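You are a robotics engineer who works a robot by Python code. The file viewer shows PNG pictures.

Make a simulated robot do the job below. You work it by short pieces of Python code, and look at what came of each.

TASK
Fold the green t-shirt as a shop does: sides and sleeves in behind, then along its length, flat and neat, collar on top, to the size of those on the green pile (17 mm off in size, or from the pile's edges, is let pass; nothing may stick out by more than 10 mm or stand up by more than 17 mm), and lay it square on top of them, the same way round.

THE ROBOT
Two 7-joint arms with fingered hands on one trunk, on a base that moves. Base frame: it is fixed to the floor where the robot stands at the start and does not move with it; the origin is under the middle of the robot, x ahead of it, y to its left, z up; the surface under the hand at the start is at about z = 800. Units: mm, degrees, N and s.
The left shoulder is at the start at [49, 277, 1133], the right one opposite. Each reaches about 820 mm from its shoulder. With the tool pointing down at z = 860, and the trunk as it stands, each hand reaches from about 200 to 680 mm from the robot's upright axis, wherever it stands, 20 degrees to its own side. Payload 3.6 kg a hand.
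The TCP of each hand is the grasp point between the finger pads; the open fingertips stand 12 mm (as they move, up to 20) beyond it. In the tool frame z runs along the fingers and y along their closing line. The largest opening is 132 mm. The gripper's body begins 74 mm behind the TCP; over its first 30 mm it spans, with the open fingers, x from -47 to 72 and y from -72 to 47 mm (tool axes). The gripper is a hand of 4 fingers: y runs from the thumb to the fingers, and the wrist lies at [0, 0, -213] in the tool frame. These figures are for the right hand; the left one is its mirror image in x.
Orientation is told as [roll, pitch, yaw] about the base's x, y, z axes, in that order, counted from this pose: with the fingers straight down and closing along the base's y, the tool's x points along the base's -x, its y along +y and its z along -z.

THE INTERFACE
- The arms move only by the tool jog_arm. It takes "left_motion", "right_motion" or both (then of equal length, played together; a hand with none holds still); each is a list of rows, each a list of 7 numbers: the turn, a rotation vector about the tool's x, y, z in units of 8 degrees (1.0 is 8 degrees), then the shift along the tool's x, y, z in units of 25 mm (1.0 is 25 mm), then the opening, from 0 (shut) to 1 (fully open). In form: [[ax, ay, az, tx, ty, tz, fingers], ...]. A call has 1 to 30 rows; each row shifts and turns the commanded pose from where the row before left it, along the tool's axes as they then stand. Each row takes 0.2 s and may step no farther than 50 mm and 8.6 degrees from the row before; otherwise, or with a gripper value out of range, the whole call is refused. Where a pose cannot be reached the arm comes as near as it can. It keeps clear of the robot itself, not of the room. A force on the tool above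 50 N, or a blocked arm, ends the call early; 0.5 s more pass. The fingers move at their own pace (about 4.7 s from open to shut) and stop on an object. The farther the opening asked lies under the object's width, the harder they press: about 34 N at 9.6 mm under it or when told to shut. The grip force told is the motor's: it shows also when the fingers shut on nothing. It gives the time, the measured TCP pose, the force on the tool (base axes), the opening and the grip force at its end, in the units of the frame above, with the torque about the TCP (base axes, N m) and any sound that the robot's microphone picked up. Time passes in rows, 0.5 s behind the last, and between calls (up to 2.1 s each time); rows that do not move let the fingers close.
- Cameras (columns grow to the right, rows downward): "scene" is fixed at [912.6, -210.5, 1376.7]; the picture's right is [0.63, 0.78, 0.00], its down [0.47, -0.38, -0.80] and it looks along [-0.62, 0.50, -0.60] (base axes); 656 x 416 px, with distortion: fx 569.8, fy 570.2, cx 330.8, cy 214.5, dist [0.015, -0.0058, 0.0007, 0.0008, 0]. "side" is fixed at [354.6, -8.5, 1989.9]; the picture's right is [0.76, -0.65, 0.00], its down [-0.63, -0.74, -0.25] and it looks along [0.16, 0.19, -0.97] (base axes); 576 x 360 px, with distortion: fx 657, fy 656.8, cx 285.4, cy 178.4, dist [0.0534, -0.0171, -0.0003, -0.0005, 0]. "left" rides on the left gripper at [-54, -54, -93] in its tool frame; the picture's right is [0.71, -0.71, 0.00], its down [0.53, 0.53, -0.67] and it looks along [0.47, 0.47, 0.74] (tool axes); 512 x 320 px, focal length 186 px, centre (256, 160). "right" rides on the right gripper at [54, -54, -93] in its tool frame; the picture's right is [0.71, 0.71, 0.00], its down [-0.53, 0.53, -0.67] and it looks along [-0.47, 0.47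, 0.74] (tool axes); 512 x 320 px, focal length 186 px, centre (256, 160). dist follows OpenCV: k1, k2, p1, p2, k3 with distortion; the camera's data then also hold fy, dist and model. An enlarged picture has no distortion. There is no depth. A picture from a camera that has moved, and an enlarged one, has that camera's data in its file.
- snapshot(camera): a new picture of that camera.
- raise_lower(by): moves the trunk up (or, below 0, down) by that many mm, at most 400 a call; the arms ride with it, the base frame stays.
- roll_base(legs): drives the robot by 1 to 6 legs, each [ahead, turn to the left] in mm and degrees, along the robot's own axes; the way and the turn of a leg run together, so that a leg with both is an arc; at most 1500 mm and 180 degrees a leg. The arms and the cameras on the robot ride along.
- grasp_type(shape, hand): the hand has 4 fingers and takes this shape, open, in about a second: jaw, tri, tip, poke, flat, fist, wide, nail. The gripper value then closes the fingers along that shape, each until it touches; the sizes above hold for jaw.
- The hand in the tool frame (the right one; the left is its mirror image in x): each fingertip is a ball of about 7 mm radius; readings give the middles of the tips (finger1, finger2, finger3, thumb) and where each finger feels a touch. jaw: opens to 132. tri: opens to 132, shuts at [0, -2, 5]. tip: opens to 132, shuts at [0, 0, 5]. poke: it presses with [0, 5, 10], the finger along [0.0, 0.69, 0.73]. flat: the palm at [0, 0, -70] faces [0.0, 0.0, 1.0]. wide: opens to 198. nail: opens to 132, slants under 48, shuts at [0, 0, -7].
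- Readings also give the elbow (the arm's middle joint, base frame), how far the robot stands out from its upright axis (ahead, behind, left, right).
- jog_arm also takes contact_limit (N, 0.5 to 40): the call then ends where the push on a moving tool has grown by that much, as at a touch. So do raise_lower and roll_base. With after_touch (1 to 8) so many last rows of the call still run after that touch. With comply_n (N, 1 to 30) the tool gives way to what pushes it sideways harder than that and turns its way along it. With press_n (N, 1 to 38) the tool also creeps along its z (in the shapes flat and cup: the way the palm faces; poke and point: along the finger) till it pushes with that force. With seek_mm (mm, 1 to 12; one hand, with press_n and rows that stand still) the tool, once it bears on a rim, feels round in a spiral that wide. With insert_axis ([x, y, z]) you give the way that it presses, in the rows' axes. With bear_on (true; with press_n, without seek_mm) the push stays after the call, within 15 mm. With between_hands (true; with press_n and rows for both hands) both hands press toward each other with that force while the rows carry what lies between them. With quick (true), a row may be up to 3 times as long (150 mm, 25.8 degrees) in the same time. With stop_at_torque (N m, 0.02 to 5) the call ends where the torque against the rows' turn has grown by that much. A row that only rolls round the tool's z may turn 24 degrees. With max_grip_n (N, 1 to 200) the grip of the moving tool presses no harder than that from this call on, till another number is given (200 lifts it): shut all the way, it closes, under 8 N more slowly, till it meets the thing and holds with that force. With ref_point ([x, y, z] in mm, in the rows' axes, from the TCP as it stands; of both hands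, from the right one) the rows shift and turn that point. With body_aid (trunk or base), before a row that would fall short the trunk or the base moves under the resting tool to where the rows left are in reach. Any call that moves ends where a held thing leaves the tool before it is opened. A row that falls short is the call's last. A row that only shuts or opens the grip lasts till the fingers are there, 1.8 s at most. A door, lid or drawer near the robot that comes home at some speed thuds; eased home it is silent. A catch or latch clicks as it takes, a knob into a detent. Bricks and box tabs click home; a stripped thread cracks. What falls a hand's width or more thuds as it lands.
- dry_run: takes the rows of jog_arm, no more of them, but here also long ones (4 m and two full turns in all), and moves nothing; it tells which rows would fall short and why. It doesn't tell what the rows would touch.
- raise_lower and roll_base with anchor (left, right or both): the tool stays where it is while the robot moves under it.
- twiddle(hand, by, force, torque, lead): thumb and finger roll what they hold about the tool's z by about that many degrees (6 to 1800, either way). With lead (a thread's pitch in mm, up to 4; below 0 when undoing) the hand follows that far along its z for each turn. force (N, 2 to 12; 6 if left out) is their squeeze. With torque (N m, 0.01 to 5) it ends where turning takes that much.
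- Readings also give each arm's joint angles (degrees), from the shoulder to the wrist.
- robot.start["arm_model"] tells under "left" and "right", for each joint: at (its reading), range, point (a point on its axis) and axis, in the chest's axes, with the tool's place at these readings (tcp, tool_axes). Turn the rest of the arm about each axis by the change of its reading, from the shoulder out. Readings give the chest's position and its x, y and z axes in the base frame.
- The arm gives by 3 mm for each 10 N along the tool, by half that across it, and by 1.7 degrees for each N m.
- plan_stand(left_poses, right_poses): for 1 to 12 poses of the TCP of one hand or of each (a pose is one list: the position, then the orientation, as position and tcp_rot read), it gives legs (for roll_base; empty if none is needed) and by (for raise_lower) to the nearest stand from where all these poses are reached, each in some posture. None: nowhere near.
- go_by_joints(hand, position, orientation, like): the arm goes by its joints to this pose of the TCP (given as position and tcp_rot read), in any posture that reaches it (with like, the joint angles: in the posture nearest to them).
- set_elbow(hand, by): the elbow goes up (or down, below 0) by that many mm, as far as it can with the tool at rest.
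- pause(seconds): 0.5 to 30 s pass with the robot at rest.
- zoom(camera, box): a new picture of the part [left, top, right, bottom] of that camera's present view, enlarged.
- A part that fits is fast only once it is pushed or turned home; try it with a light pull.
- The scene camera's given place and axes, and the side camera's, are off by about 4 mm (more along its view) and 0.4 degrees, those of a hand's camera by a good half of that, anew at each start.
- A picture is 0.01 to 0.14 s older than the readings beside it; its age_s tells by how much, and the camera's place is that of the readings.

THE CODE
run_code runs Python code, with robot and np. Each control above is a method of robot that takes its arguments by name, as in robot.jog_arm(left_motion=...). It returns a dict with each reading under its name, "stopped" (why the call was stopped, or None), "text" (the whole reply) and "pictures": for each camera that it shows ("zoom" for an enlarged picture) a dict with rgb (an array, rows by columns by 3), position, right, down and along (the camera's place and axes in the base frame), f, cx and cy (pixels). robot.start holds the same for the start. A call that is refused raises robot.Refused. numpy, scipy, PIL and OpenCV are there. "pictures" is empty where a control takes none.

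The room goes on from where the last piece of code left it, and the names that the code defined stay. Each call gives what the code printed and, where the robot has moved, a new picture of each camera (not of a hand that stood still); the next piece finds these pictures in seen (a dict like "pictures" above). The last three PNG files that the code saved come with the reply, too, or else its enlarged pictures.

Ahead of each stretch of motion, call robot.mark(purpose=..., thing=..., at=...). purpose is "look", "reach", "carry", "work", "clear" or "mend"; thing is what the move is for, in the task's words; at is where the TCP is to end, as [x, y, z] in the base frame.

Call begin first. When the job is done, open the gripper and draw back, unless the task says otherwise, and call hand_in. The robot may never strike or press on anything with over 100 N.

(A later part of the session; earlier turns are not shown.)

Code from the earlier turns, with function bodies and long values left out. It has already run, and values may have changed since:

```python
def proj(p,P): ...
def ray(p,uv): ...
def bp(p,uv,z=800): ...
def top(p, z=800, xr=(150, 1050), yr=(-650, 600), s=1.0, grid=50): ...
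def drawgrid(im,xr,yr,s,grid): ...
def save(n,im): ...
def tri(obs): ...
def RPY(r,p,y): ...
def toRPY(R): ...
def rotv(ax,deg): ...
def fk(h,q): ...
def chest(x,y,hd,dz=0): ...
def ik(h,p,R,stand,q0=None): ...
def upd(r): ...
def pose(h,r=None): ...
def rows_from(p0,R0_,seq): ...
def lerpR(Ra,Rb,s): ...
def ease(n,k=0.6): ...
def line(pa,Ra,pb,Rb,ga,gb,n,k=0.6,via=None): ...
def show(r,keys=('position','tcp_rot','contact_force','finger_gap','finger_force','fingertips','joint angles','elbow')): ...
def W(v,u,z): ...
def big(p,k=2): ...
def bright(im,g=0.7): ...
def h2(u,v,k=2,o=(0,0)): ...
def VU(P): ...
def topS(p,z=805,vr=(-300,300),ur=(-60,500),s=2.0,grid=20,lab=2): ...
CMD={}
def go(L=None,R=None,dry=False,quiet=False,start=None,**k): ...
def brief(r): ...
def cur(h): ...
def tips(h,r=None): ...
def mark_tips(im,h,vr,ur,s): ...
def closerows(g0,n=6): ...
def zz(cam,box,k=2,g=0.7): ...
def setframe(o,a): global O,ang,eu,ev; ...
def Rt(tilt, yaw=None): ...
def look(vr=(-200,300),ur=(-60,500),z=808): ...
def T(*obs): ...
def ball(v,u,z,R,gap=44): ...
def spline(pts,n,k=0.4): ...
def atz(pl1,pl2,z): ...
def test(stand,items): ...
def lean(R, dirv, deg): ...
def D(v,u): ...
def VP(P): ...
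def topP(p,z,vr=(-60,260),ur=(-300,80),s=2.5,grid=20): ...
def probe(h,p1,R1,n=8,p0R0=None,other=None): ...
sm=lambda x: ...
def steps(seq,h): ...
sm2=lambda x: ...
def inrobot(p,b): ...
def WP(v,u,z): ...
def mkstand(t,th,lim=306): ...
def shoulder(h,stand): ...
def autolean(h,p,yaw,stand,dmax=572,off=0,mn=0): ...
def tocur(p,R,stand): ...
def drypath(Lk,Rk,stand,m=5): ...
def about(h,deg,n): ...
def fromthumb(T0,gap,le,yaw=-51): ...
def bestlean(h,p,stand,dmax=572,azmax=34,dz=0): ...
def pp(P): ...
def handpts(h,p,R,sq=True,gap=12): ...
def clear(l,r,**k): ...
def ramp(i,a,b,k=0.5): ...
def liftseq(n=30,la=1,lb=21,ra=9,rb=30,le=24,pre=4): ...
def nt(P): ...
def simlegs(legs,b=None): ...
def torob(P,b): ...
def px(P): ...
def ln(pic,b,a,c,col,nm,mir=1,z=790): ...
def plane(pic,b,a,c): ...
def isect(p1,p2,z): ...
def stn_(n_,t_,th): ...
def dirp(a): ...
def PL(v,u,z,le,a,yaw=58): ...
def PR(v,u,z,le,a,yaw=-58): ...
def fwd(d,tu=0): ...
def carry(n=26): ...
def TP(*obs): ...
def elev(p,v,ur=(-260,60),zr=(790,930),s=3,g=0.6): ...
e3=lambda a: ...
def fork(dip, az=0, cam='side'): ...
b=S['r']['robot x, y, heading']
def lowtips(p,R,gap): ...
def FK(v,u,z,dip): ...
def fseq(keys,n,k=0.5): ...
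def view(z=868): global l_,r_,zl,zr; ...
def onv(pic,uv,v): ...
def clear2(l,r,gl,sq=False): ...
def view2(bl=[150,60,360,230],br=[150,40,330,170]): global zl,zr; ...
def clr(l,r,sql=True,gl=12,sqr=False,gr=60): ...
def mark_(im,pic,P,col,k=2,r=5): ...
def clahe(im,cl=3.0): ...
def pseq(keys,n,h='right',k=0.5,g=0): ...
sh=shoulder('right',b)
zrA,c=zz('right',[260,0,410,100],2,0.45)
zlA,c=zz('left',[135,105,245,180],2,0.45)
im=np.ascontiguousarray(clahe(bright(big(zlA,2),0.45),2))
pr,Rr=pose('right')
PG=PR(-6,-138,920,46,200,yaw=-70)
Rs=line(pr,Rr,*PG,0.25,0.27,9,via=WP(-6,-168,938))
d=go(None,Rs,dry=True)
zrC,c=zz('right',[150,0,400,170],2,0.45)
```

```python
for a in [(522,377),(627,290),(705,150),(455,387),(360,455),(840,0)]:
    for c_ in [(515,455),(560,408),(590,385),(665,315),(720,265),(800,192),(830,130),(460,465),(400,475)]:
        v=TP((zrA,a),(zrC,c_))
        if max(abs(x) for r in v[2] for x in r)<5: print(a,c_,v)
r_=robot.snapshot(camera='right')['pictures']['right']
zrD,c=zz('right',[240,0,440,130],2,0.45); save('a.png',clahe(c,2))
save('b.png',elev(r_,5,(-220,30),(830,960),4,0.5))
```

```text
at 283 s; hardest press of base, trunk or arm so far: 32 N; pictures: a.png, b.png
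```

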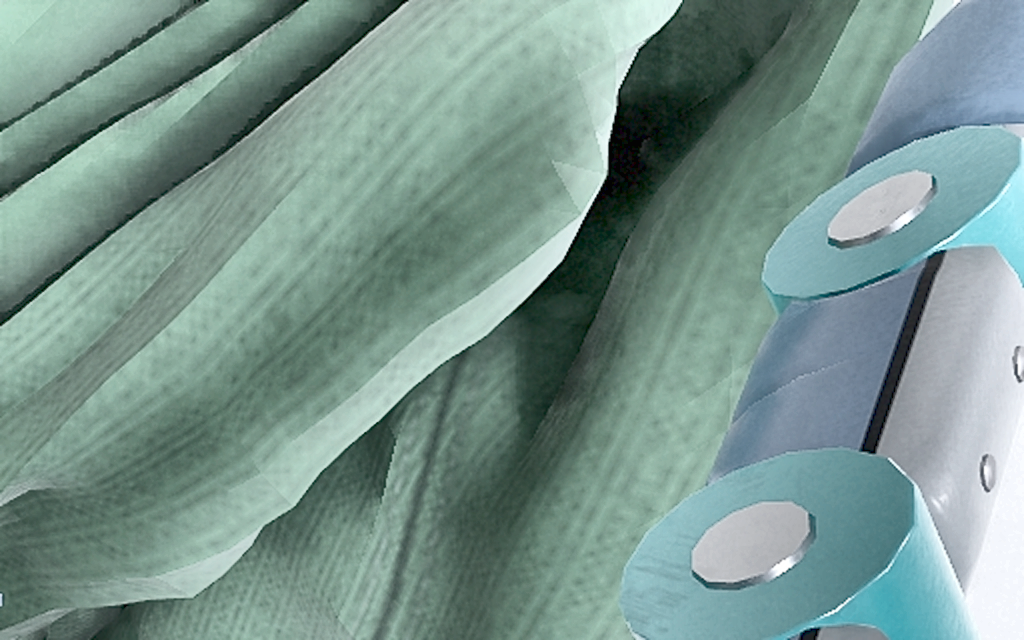

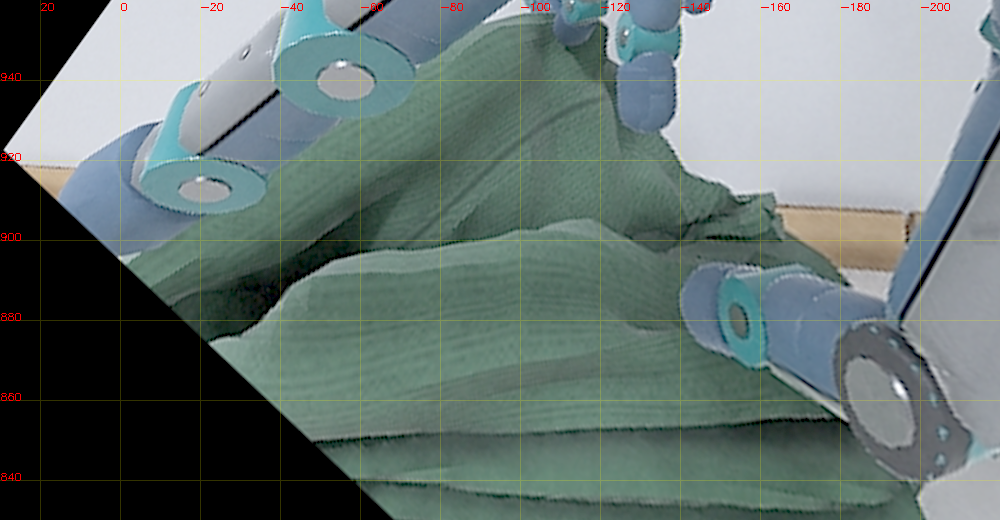

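```python
def crest(pa,ptsA,pb,polyB,zs=np.arange(850,930,0.5)):
    B=np.array([h2(*q) for q in polyB],float); out=[]
    BB=np.vstack([np.linspace(B[i],B[i+1],40) for i in range(len(B)-1)])
    for a in ptsA:
        best=None
        for z in zs:
            P=np.ravel(bp(pa,h2(*a),z)); uv=np.ravel(proj(pb,P)); d=np.linalg.norm(BB-uv,axis=1); i=d.argmin()
            if best is None or d[i]<best[0]: best=(d[i],z,P,BB[i]*2)
        print(a,VP(best[2])[0],best[1],'res',round(best[0],1),best[3].round())
crest(zrA,[(250,545),(360,455),(455,387),(522,377),(580,335),(627,290),(705,150),(770,70),(840,0)],zrC,[(300,520),(365,485),(400,475),(460,465),(515,455),(560,408),(590,385),(665,315),(720,265),(800,192),(830,130),(840,70),(885,0)])
```

```text
(250, 545) [  57.5 -150.5] 874.0 res 0.2 [371. 483.]
(360, 455) [  41.5 -135.2] 885.5 res 0.2 [424. 470.]
(455, 387) [  31.9 -125. ] 893.5 res 0.3 [469. 463.]
(522, 377) [  34.4 -117.9] 895.5 res 0.4 [502. 457.]
(580, 335) [  32.5 -111.4] 896.5 res 0.3 [527. 441.]
(627, 290) [  32.1 -105.1] 895.0 res 0.4 [548. 420.]
(705, 150) [ 16.8 -99.5] 899.0 res 0.3 [577. 394.]
(770, 70) [ 12.3 -93.9] 899.5 res 0.6 [605. 370.]
(840, 0) [ 10.4 -87.4] 899.0 res 0.5 [632. 345.]
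at 283 s; hardest press of base, trunk or arm so far: 32 N; pictures: none, as the robot has not moved
```

```python
def clrw(l,r,sql=True,gl=12,sqr=False,gr=60):
    a,ra=handpts('left',l[0],l[1],sq=sql,gap=gl); b_,rb=handpts('right',r[0],r[1],sq=sqr,gap=gr)
    d=np.linalg.norm(a[:,None]-b_[None],axis=2)-ra[:,None]-rb[None]; i,j=np.unravel_index(d.argmin(),d.shape)
    return round(float(d.min()),1),int(i),int(j),VP(a[i])[0].tolist(),round(a[i,2]),VP(b_[j])[0].tolist(),round(b_[j,2])
keys=[(19,-113,892,46,196,-74),(35,-114,894,54,196,-74),(56,-115,884,60,196,-74),(60,-115,875,58,196,-74)]
for key in keys:
    P=PR(*key[:5],yaw=key[5]); w=P[0]-213*P[1][:,2]
    print(key,clrw(pose('left'),P,gr=30),clr(pose('left'),P,gr=12,sqr=True),np.linalg.norm(w-sh).round(), np.degrees(np.arctan2(*(w-sh)[1::-1])).round(1))
for cand in [(100,-102,972,14,152,122),(104,-104,975,8,140,122),(104,-104,975,5,180,122),(108,-104,975,5,150,135),(105,-104,978,10,120,135)]:
    Lc=PL(*cand[:5],yaw=cand[5]); w=Lc[0]-213*Lc[1][:,2]
    print(cand,np.linalg.norm(w-shoulder('left',b)).round(),[clr(Lc,PR(*k[:5],yaw=k[5]),gr=25) for k in keys])
```

```text
(19, -113, 892, 46, 196, -74) (22.3, 6, 7, [57.8, -121.2], 997, [30.7, -109.6], 962) 30.6 529.0 39.2
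(35, -114, 894, 54, 196, -74) (15.4, 6, 7, [57.8, -121.2], 997, [37.2, -113.4], 965) 23.9 529.0 38.6
(56, -115, 884, 60, 196, -74) (14.3, 3, 7, [74.9, -114.6], 982, [51.1, -116.4], 955) 23.1 543.0 37.8
(60, -115, 875, 58, 196, -74) (17.8, 2, 7, [80.8, -112.3], 978, [57.4, -115.7], 946) 26.8 551.0 37.7
(100, -102, 972, 14, 152, 122) 565.0 [24.9, 18.1, 17.0, 20.6]
(104, -104, 975, 8, 140, 122) 593.0 [34.6, 27.2, 24.4, 27.1]
(104, -104, 975, 5, 180, 122) 606.0 [34.8, 27.2, 24.1, 26.7]
(108, -104, 975, 5, 150, 135) 607.0 [44.0, 36.2, 30.7, 32.1]
(105, -104, 978, 10, 120, 135) 592.0 [42.3, 36.1, 31.2, 32.5]
at 283 s; hardest press of base, trunk or arm so far: 32 N; pictures: none, as the robot has not moved
```

```python
CMD['left']=CMD['right']=None
pr,Rr=pose('right')
G=PR(19,-113,891,45,196,yaw=-74)
Rs=line(pr,Rr,*G,0.27,0.25,7,via=WP(2,-120,912))
Rs+= [(G[0],G[1],0.12),(G[0],G[1],0.0),(G[0],G[1],0.0)]
print([clr(pose('left'),r,gr=33) for r in Rs])
d=go(None,Rs,dry=True); assert 'every row is in reach' in d['text']
robot.mark(purpose='reach',thing='standing near flap of the green t-shirt',at=[float(x) for x in G[0]])
r=go(None,Rs,max_grip_n=12)
print(r['right_fingertips'])
zr,c=zz('right',[150,20,390,200],2,0.45); save('a.png',c)
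zl,c=zz('left',[120,90,300,205],2,0.45); save('b.png',c)
```

```text
[21.1, 18.9, 17.3, 17.2, 19.0, 20.2, 21.4, 21.4, 21.4, 21.4]
every row is in reach
right fingertips at the last pose, as now bent (base frame): [[731.0, -206.0, 897.0], [808.0, -268.0, 905.0], [841.0, -362.0, 897.0], [780.0, -288.0, 871.0]]
t 286.1 stopped None base [208.7, -423.8, 1.0] chest z 1115.2
left [862.1, -243.1, 972.0] vu [ 302.4 -224. ] [-7.3, 12.3, 140.7] F [0.3, -0.4, -0.5] gap 11.0 grip 11.5 q [98.9, 34.0, -88.4, 51.3, -79.9, 73.9, 87.3]
right [790.7, -279.8, 891.3] vu [ 228.6 -255.6] [45.3, -0.2, -54.4] F [0.4, 0.3, 0.1] gap 11.8 grip 12.0 q [80.1, 8.7, -69.7, 67.9, 42.5, -55.2, 49.0]
{'left_mean force': [0.45, -0.25, -0.54], 'right_mean force': [0.41, 0.3, 0.11], 'hardest press of base, trunk or arm so far': '32 N', 'stops so far': 1}
[[84.4, 0.6, 0.2], [-0.3, 4.6, 1.2], [-84.3, 0.4, -0.2], [0.0, -6.9, 1.8]]
at 286 s; hardest press of base, trunk or arm so far: 32 N; pictures: scene, right, side, a.png, b.png
```

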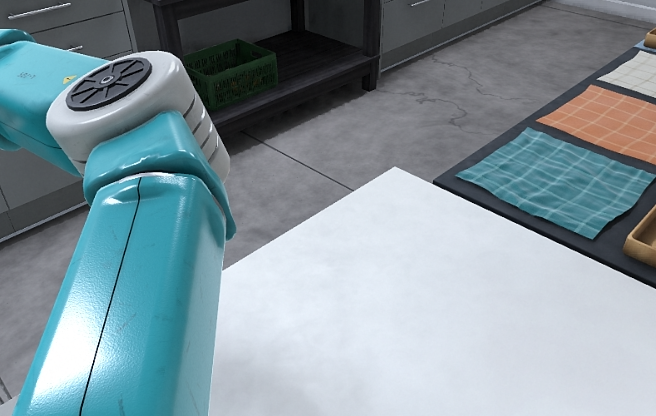

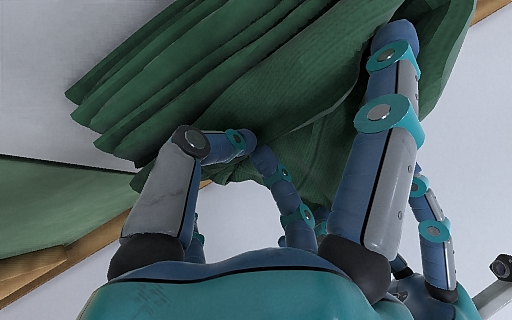

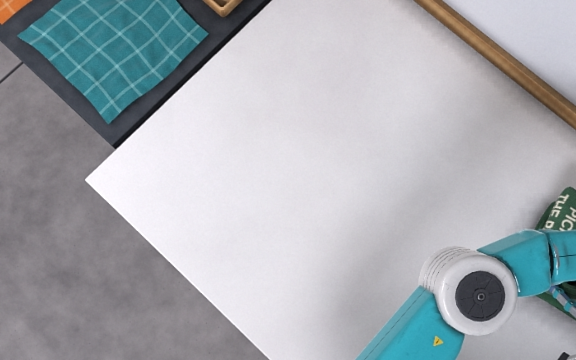

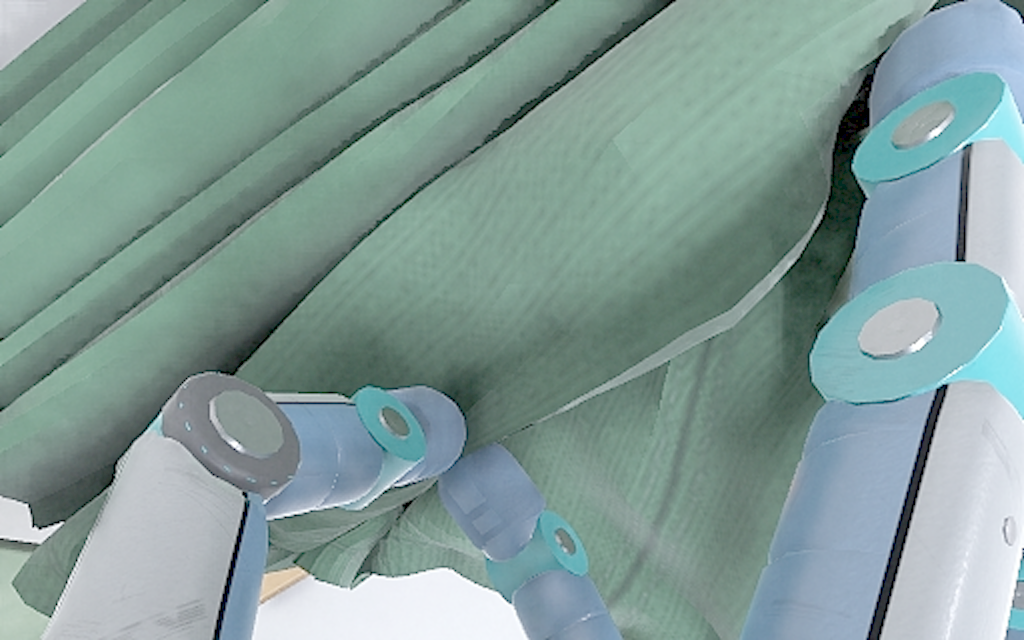

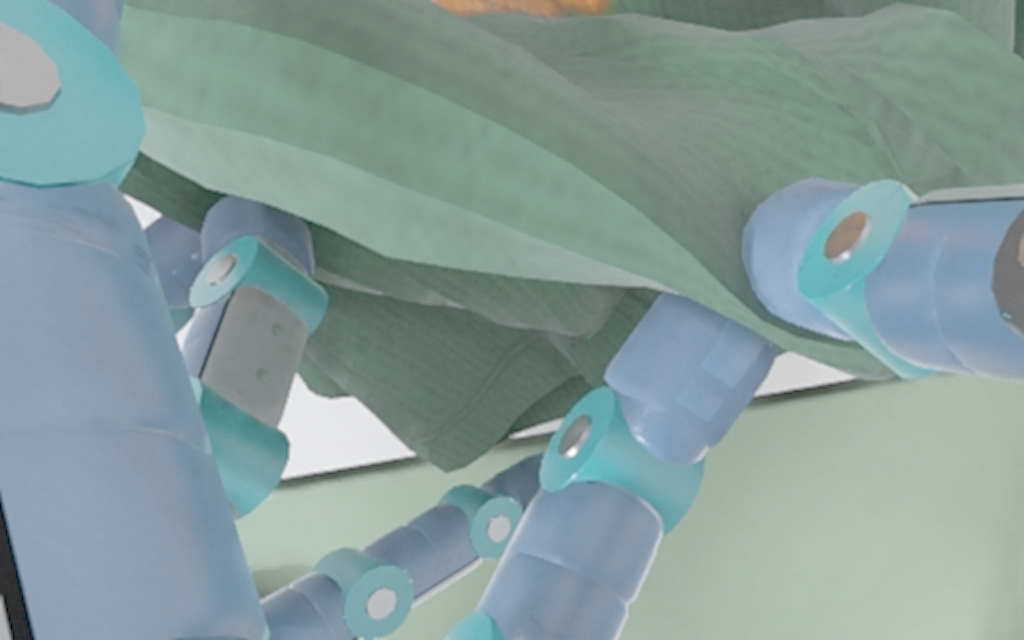

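```python
Rs=pseq([(19,-113,891,45,196,-74),(35,-113,895,56,196,-74),(55,-113,884,61,196,-74),(51,-113,874,58,196,-74)],11)
print(steps(Rs,'right'),[clr(pose('left'),r,gr=12,sqr=True) for r in Rs])
d=go(None,Rs,dry=True); assert 'every row is in reach' in d['text']
robot.mark(purpose='work',thing='near flap of the green t-shirt, laid flat',at=[float(x) for x in Rs[-1][0]])
r=go(None,Rs)
zr,c=zz('right',[130,0,430,200],2,0.45); save('a.png',c)
save('b.png',elev(zr,20,(-200,0),(830,930),5,0.5))
zl,c=zz('left',[120,90,300,205],2,0.45); save('c.png',c)
```

```text
(np.float64(3.1), np.float64(7.2)) [29.3, 27.7, 26.1, 24.5, 23.0, 21.9, 22.6, 24.3, 26.9, 29.9, 32.5]
every row is in reach
right fingertips at the last pose, as now bent (base frame): [[774.0, -202.0, 874.0], [824.0, -267.0, 878.0], [869.0, -338.0, 874.0], [820.0, -270.0, 867.0]]
t 288.9 stopped None base [208.7, -423.8, 1.0] chest z 1115.0
left [862.0, -243.1, 972.0] vu [ 302.3 -224. ] [-7.3, 12.3, 140.7] F [0.6, -0.4, -0.2] gap 11.0 grip 12.2 q [98.9, 34.0, -88.4, 51.3, -79.9, 73.9, 87.3]
right [820.4, -269.1, 874.6] vu [ 259. -247.] [58.3, -0.1, -54.4] F [0.5, 0.6, 0.9] gap 8.6 grip 12.1 q [74.9, 6.6, -71.4, 62.8, 23.9, -41.8, 58.3]
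{'hardest press of base, trunk or arm so far': '32 N', 'stops so far': 1}
at 289 s; hardest press of base, trunk or arm so far: 32 N; pictures: scene, right, side, a.png, b.png, c.png
```

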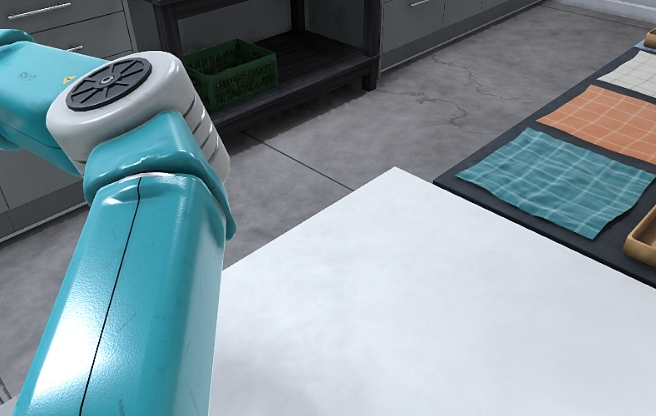

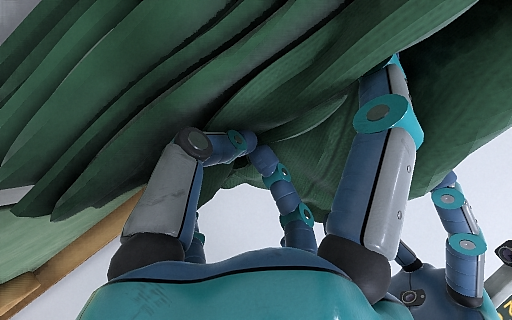

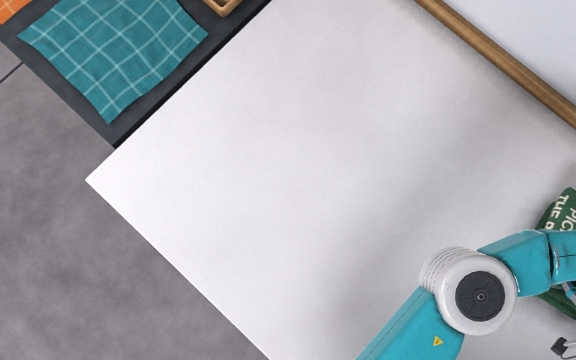

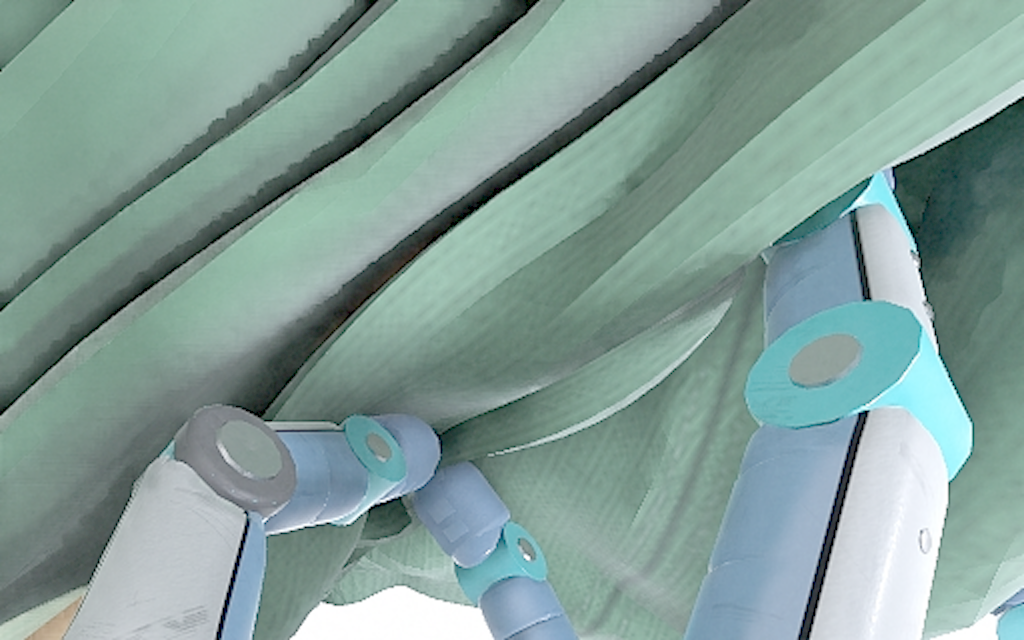

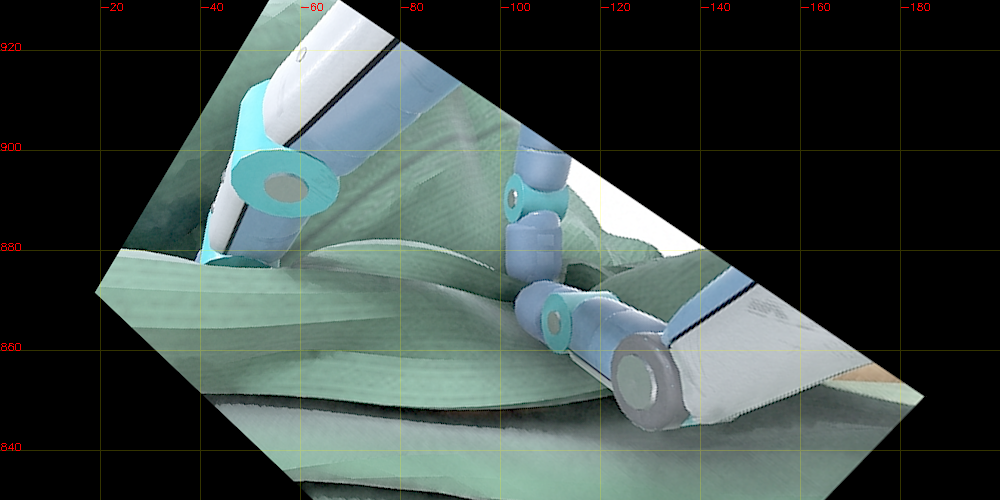

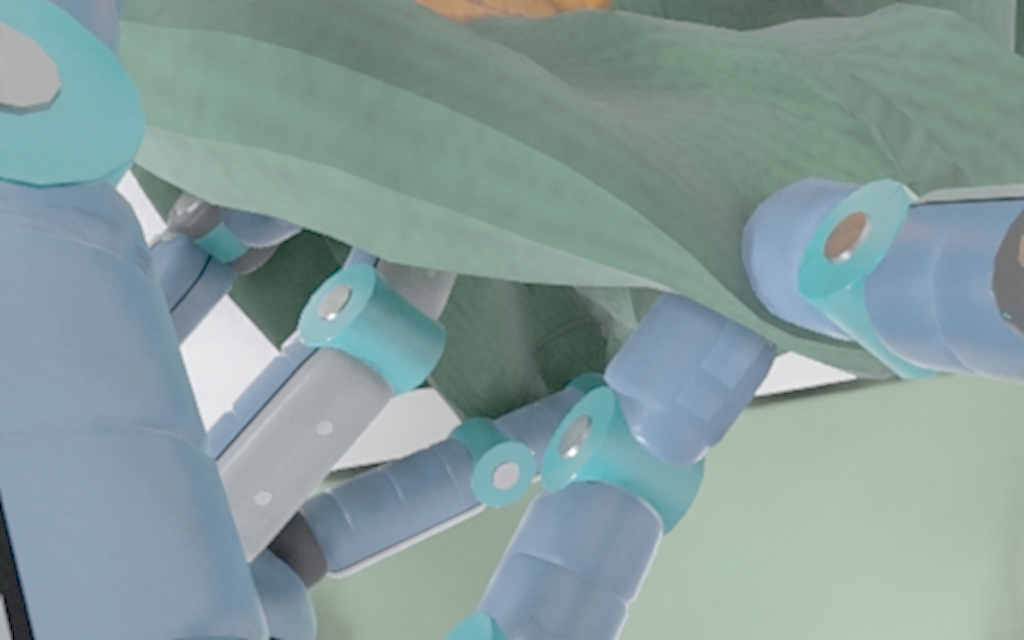

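```python
CMD['left']=CMD['right']=None
p0=PR(51,-113,875,58,196,yaw=-74); p1=PR(50,-113,878,58,196,yaw=-74)
Rs=[(p0[0],p0[1],0.15),(p0[0],p0[1],0.17),(p1[0],p1[1],0.18)]+pseq([(50,-113,878,58,196,-74,0.18),(42,-116,895,56,196,-74,0.18),(10,-126,908,52,196,-74,0.18),(-40,-150,920,46,196,-74,0.2)],12)
print(steps(Rs,'right'),[clr(pose('left'),r,gr=24) for r in Rs])
d=go(None,Rs,dry=True); assert 'every row is in reach' in d['text']
robot.mark(purpose='clear',thing='near flap of the green t-shirt',at=[float(x) for x in Rs[-1][0]])
r=go(None,Rs)
zrE,c=zz('right',[150,0,400,170],2,0.45); save('a.png',clahe(c,2))
save('b.png',elev(zrE,25,(-230,20),(830,950),4,0.5))
zl,c=zz('left',[120,90,300,205],2,0.45); save('c.png',topP(zl,868,(-60,120),(-240,-80),5,10))
print(VP(zrE['position']),zrE['position'])
```

```text
(np.float64(1.3), np.float64(12.4)) [25.7, 25.7, 23.9, 20.2, 15.7, 13.9, 14.4, 17.2, 22.1, 28.4, 35.5, 42.9, 49.8, 55.7, 60.2]
every row is in reach
right fingertips at the last pose, as now bent (base frame): [[706.0, -272.0, 917.0], [751.0, -332.0, 922.0], [795.0, -403.0, 920.0], [745.0, -336.0, 913.0]]
t 292.9 stopped None base [208.7, -423.8, 1.0] chest z 1115.8
left [862.1, -243.0, 972.0] vu [ 302.4 -223.9] [-7.3, 12.3, 140.7] F [0.2, -0.1, -0.3] gap 11.0 grip 12.1 q [98.8, 34.0, -88.4, 51.3, -79.9, 73.8, 87.3]
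right [747.2, -334.4, 920.2] vu [ 181.4 -307. ] [45.9, 0.1, -54.7] F [0.5, 0.7, 0.3] gap 25.4 grip 0.1 q [77.9, 21.7, -69.3, 92.3, 40.2, -64.1, 57.8]
{'hardest press of base, trunk or arm so far': '32 N', 'stops so far': 1}
[[-153.6 -127.1]] [ 631.6 -351.1  945.6]
at 293 s; hardest press of base, trunk or arm so far: 32 N; pictures: scene, right, side, a.png, b.png, c.png
```

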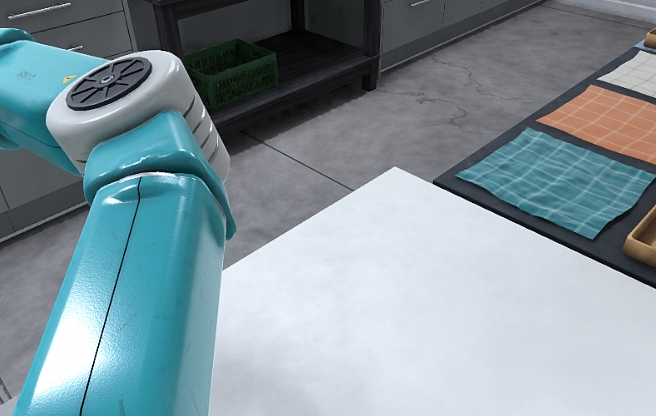

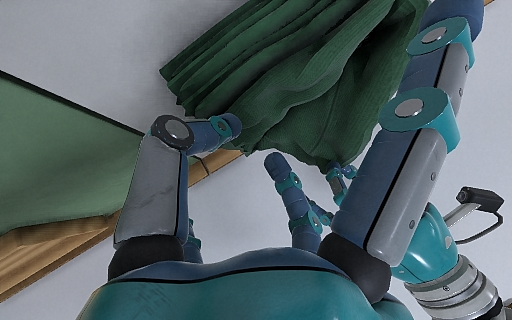

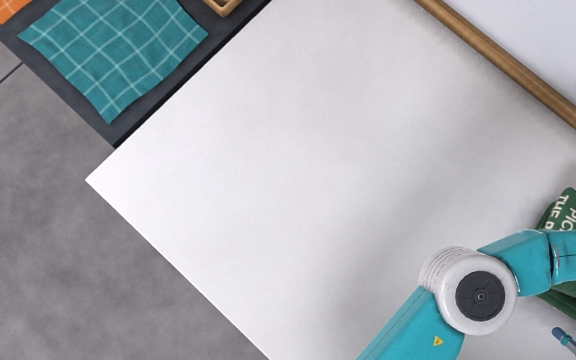

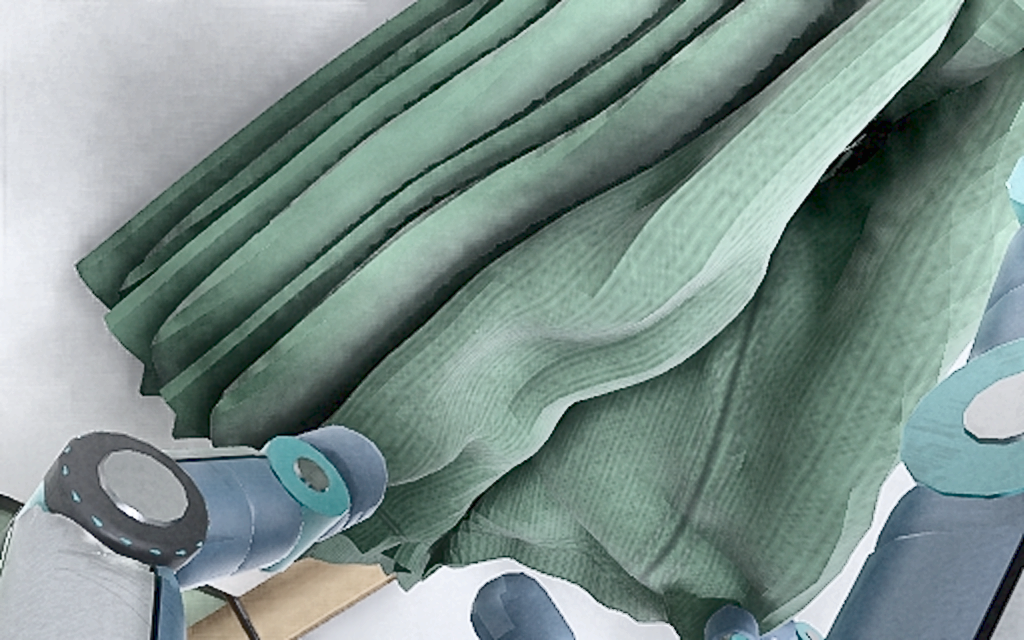

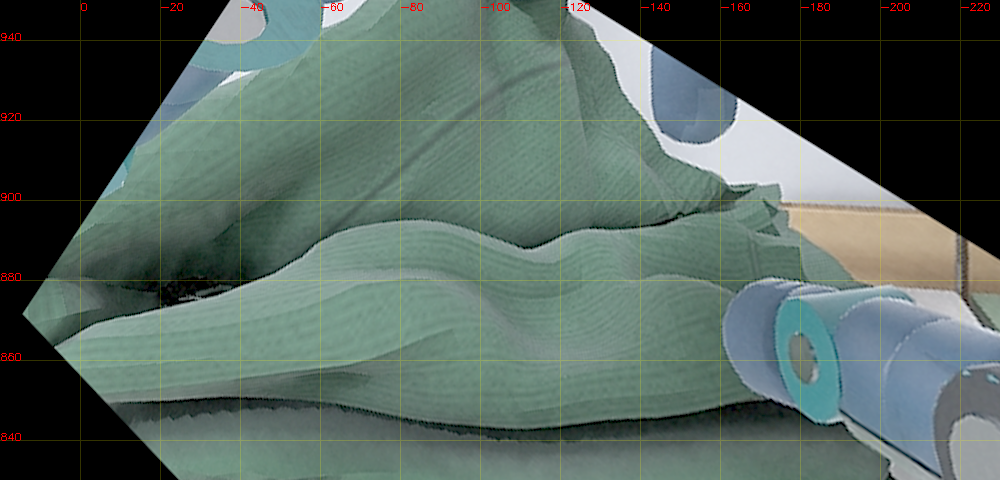

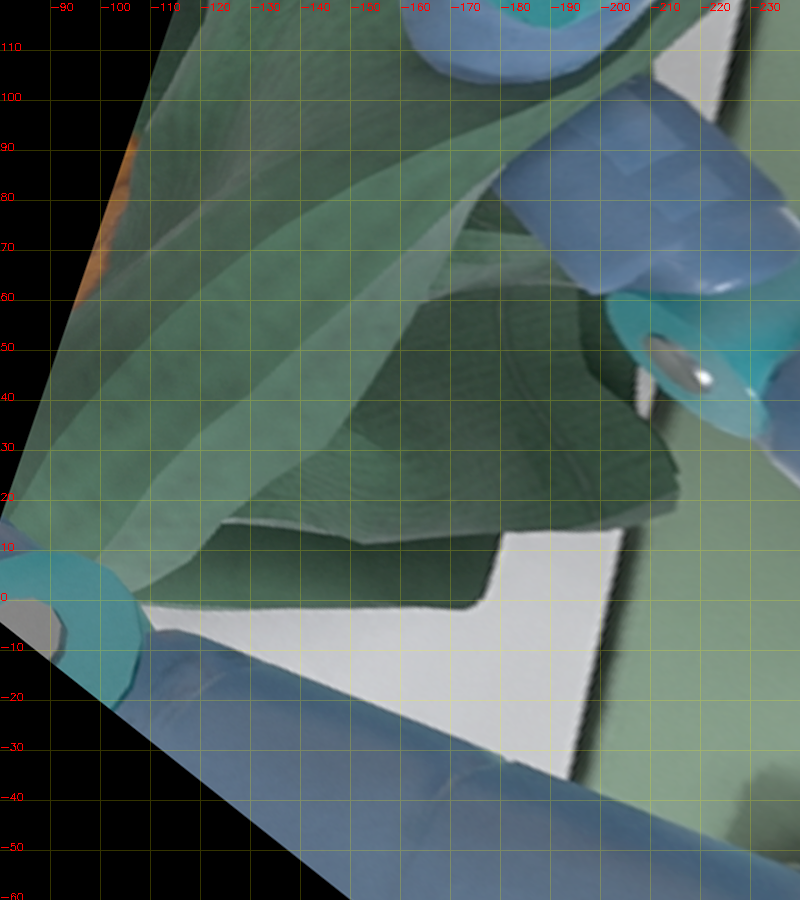

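```python
CMD['left']=CMD['right']=None
n=20
Ls=pseq([(100,-102,972,14,152,122),(62,-146,944,12,152,105),(22,-176,908,9,150,94),(6,-181,886,8,150,90)],n,h='left')
pr,Rr=pose('right'); RB=PR(-128,-195,918,52,198,yaw=-76)
Rs=line(pr,Rr,*RB,0.2,0.2,12); Rs=Rs+[Rs[-1]]*(n-12)
print(steps(Ls,'left'),steps(Rs,'right'),[clr(l,r,gr=26) for l,r in zip(Ls,Rs)])
d=go(Ls,Rs,dry=True)
shl=shoulder('left',b)
for p,R,g in Ls[::3]+[Ls[-1]]:
    w=p-213*R[:,2]; print(VP(p)[0],round(p[2]),np.linalg.norm(w-shl).round(),'fold corner',np.linalg.norm(p-WP(0,-5,885)).round(),'far fold',np.linalg.norm(p-WP(175,-5,885)).round(),'far sh',np.linalg.norm(p-WP(168,-185,872)).round())
```

```text
(np.float64(2.3), np.float64(10.1)) (np.float64(0.8), np.float64(11.1)) [59.8, 61.9, 65.2, 69.5, 74.4, 79.6, 84.0, 87.7, 90.0, 90.6, 89.0, 85.8, 78.9, 72.4, 66.7, 61.8, 57.4, 53.9, 51.2, 49.4]
every row is in reach
left fingertips at the last pose, as now bent (base frame): [[776.0, -278.0, 877.0], [793.0, -351.0, 883.0], [825.0, -419.0, 888.0], [807.0, -346.0, 884.0]]
right fingertips at the last pose, as now bent (base frame): [[617.0, -333.0, 930.0], [692.0, -398.0, 931.0], [727.0, -485.0, 917.0], [671.0, -411.0, 899.0]]
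[  97.6 -105.4] 970 565.0 fold corner 164.0 far fold 153.0 far sh 145.0
[  87.1 -119. ] 963 564.0 fold corner 163.0 far fold 164.0 far sh 139.0
[  72.2 -136. ] 952 563.0 fold corner 164.0 far fold 180.0 far sh 134.0
[  54.1 -153.1] 938 561.0 fold corner 166.0 far fold 198.0 far sh 135.0
[  34.9 -168.7] 921 560.0 fold corner 171.0 far fold 218.0 far sh 143.0
[  19.  -177.2] 904 557.0 fold corner 174.0 far fold 233.0 far sh 153.0
[   8.4 -180.5] 890 555.0 fold corner 176.0 far fold 242.0 far sh 161.0
[   6. -181.] 886 554.0 fold corner 176.0 far fold 244.0 far sh 163.0
at 293 s; hardest press of base, trunk or arm so far: 32 N; pictures: scene, side
```

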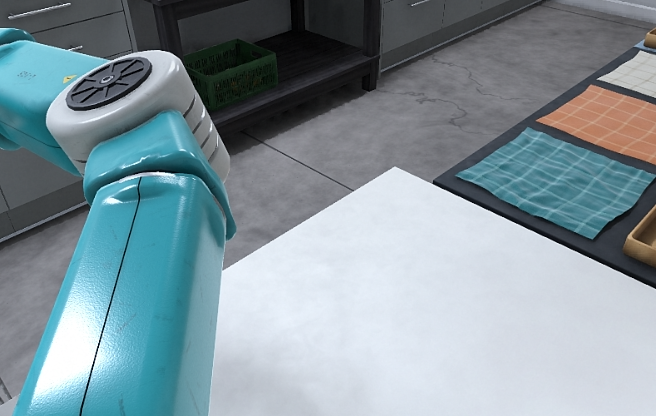

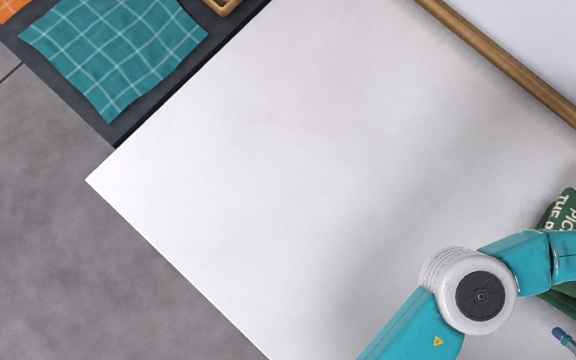

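```python
n=20
Ls=pseq([(100,-102,972,14,152,122),(60,-130,966,13,152,107),(25,-156,935,10,150,96),(9,-175,903,9,150,91),(6,-180,890,8,150,90)],n,h='left')
Rs=line(pr,Rr,*RB,0.2,0.2,12); Rs=Rs+[Rs[-1]]*(n-12)
print(steps(Ls,'left'),steps(Rs,'right'),min(clr(l,r,gr=26) for l,r in zip(Ls,Rs)))
d=go(Ls,Rs,dry=True); assert 'every row is in reach' in d['text']
robot.mark(purpose='work',thing='upper half of the green t-shirt, laid back over the flap',at=[float(x) for x in Ls[-1][0]])
r=go(Ls,Rs)
zrE,c=zz('right',[170,0,400,160],2,0.45); save('a.png',c)
save('b.png',elev(zrE,10,(-240,30),(800,940),3.8,0.5))
l_=robot.snapshot(camera='left')['pictures']['left']; save('c.png',bright(big(l_,2),0.55))
print(VP(zrE['position']),zrE['position'],VP(l_['position']),l_['position'])
```

```text
(np.float64(2.4), np.float64(10.7)) (np.float64(0.8), np.float64(11.1)) 49.1
every row is in reach
left fingertips at the last pose, as now bent (base frame): [[775.0, -277.0, 881.0], [793.0, -350.0, 887.0], [825.0, -418.0, 892.0], [806.0, -345.0, 888.0]]
right fingertips at the last pose, as now bent (base frame): [[617.0, -333.0, 930.0], [692.0, -398.0, 931.0], [727.0, -485.0, 917.0], [671.0, -411.0, 899.0]]
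t 297.4 stopped None base [208.7, -423.8, 1.0] chest z 1114.1
left [799.5, -347.2, 890.3] vu [ 232.7 -323.4] [-7.0, 4.2, 109.4] F [-0.2, 0.0, 0.1] gap 10.8 grip 11.5 q [95.5, 23.7, -89.7, 57.6, -82.4, 72.4, 70.9]
right [677.8, -407.5, 918.2] vu [ 107.1 -375.1] [51.5, 2.9, -54.8] F [0.7, 0.4, 0.3] gap 25.4 grip 0.1 q [68.2, 36.1, -69.1, 120.1, 28.4, -68.7, 69.1]
{'hardest press of base, trunk or arm so far': '32 N', 'stops so far': 1}
[[-244.3 -173.9]] [ 561.8 -425.5  936.2] [[  48.7 -119.2]] [ 819.7 -276.1  984.8]
at 299 s; hardest press of base, trunk or arm so far: 32 N; pictures: scene, right, left, side, a.png, b.png, c.png
```

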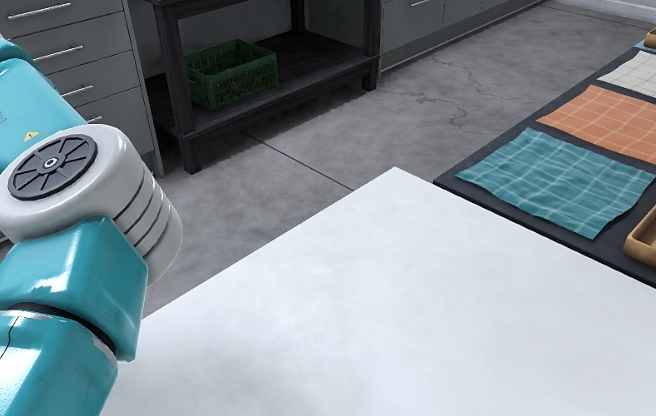

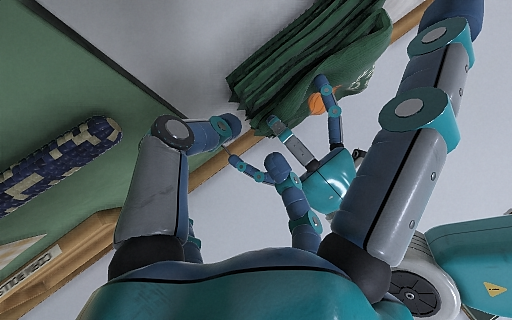

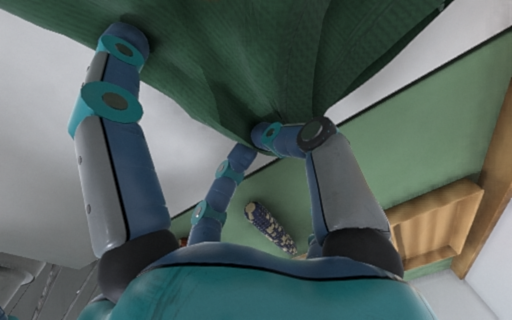

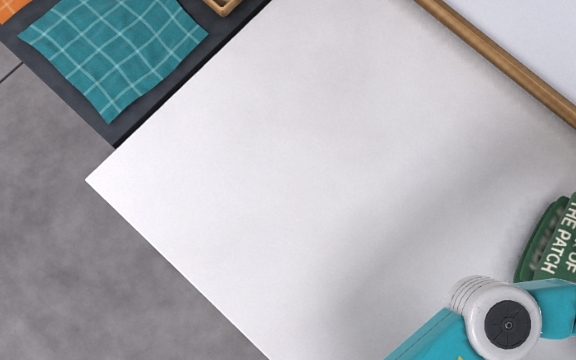

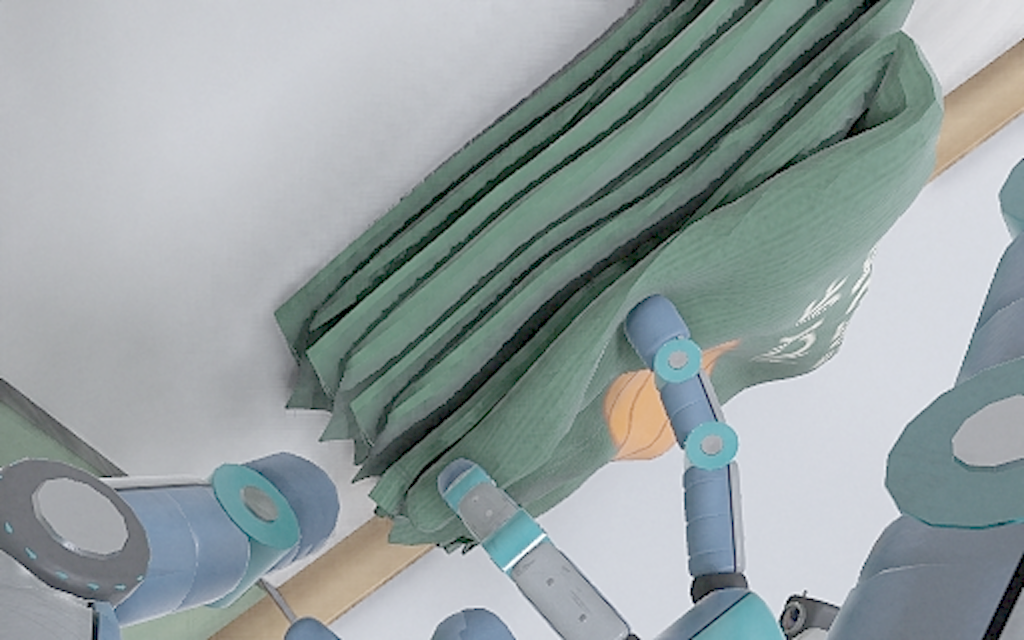

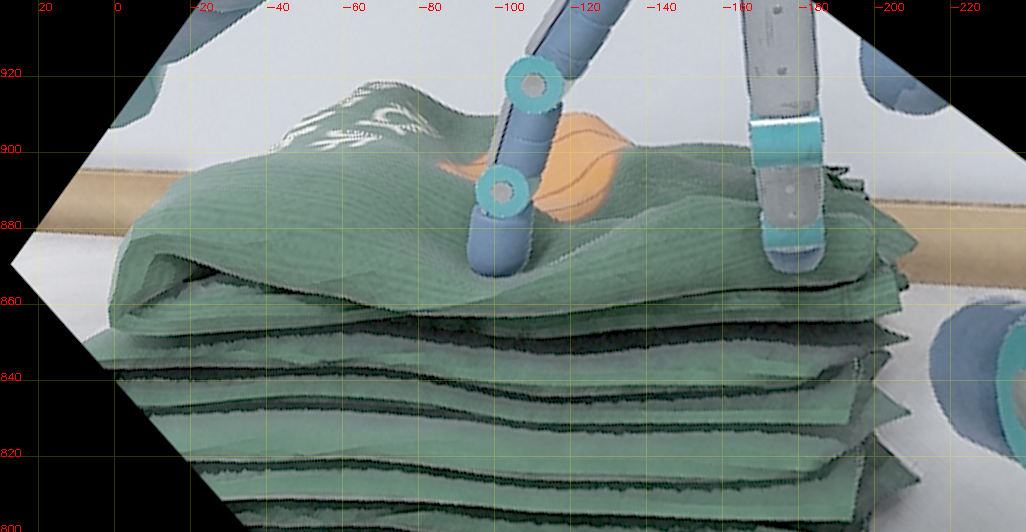

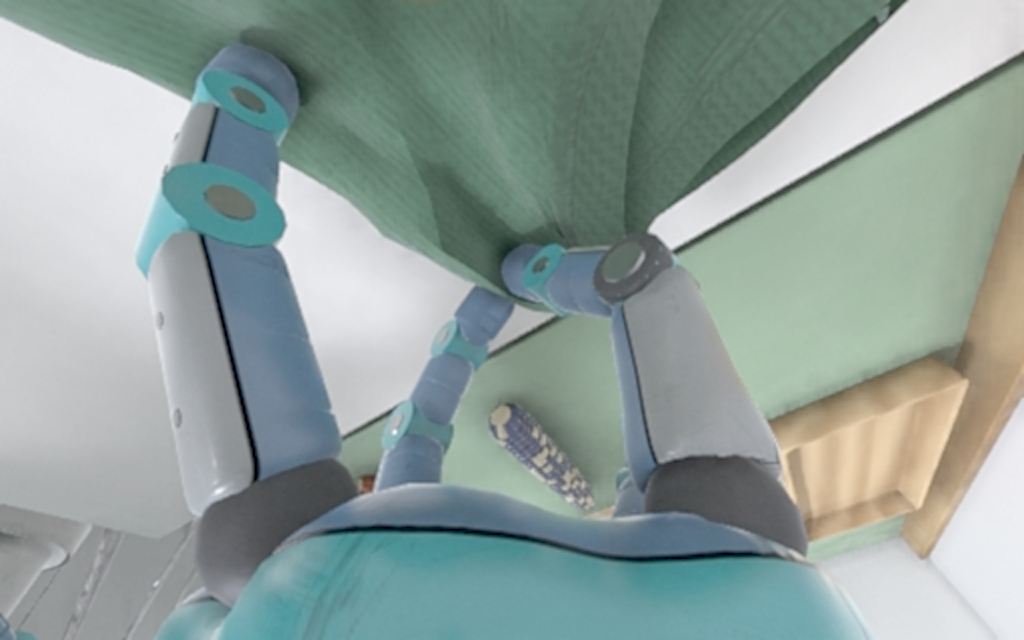

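```python
zs,c=zz('side',[490,170,576,300],2,0.7); save('a.png',c)
save('b.png',topP(zs,885,(-60,220),(-120,60),3.2,20))
zrF,c=zz('right',[290,0,400,110],2,0.45); save('c.png',c)
print(zs['rgb'].shape)
```

```text
(358, 576, 3)
at 302 s; hardest press of base, trunk or arm so far: 32 N; pictures: a.png, b.png, c.png
```

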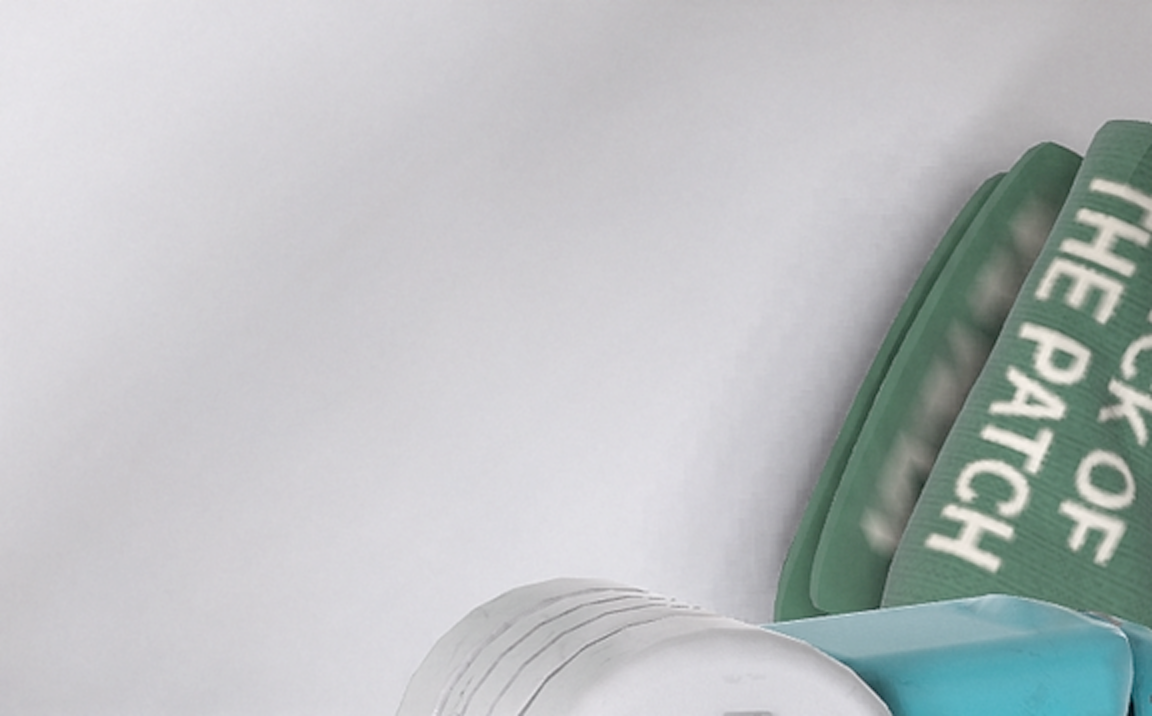

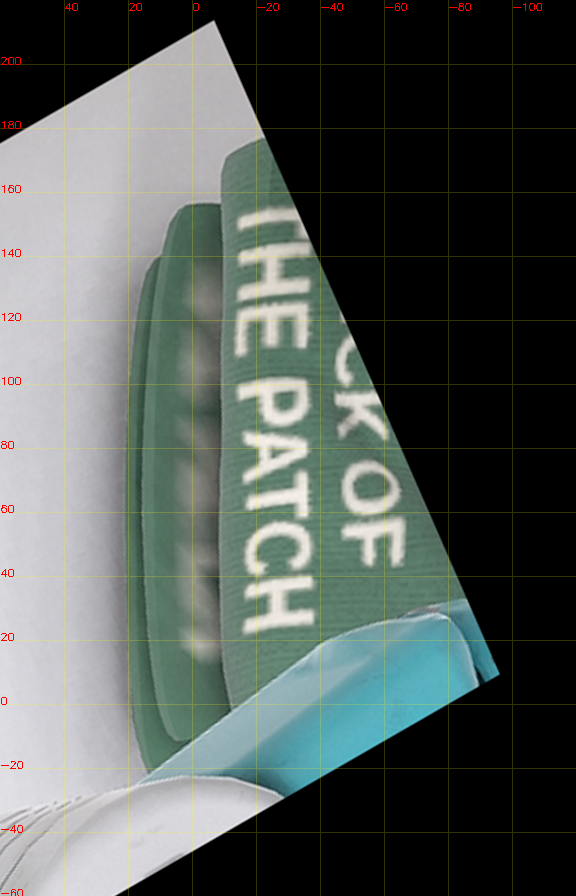

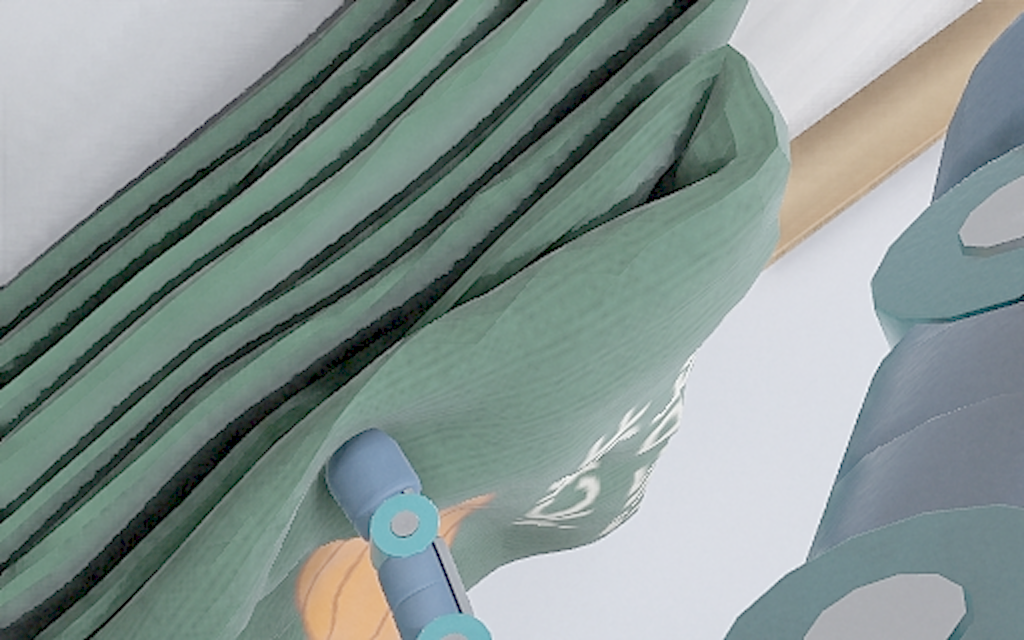

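```python
zrG,c=zz('right',[335,55,385,100],2,0.5); save('a.png',c)
for uv in [(575,490),(640,500),(605,535),(660,430)]:
    print(uv,[(v,onv(zrF,uv,v)) for v in (40,70,100,130,160)])
for nm,uv in [('O',(1100,478)),('F',(1095,545)),('K',(1120,415)),('H',(965,555)),('P',(1055,360)),('T',(1125,205))]:
    print(nm,[(z,VP(bp(zs,h2(*uv),z))[0].tolist()) for z in (885,905)])
```

```text
(575, 490) [(40, (-60, 904)), (70, (-48, 900)), (100, (-36, 897)), (130, (-25, 893)), (160, (-13, 890))]
(640, 500) [(40, (-52, 915)), (70, (-39, 913)), (100, (-26, 910)), (130, (-13, 908)), (160, (0, 906))]
(605, 535) [(40, (-62, 916)), (70, (-50, 914)), (100, (-38, 912)), (130, (-26, 910)), (160, (-15, 908))]
(660, 430) [(40, (-39, 905)), (70, (-25, 901)), (100, (-11, 898)), (130, (4, 895)), (160, (18, 891))]
O [(885, [67.2, -53.7]), (905, [60.6, -47.5])]
F [(885, [47.8, -60.7]), (905, [41.5, -54.4])]
K [(885, [88.0, -51.2]), (905, [80.9, -45.1])]
H [(885, [25.4, -27.9]), (905, [19.5, -22.1])]
P [(885, [93.7, -27.1]), (905, [86.5, -21.4])]
T [(885, [149.0, -26.1]), (905, [140.9, -20.4])]
at 304 s; hardest press of base, trunk or arm so far: 32 N; pictures: a.png
```

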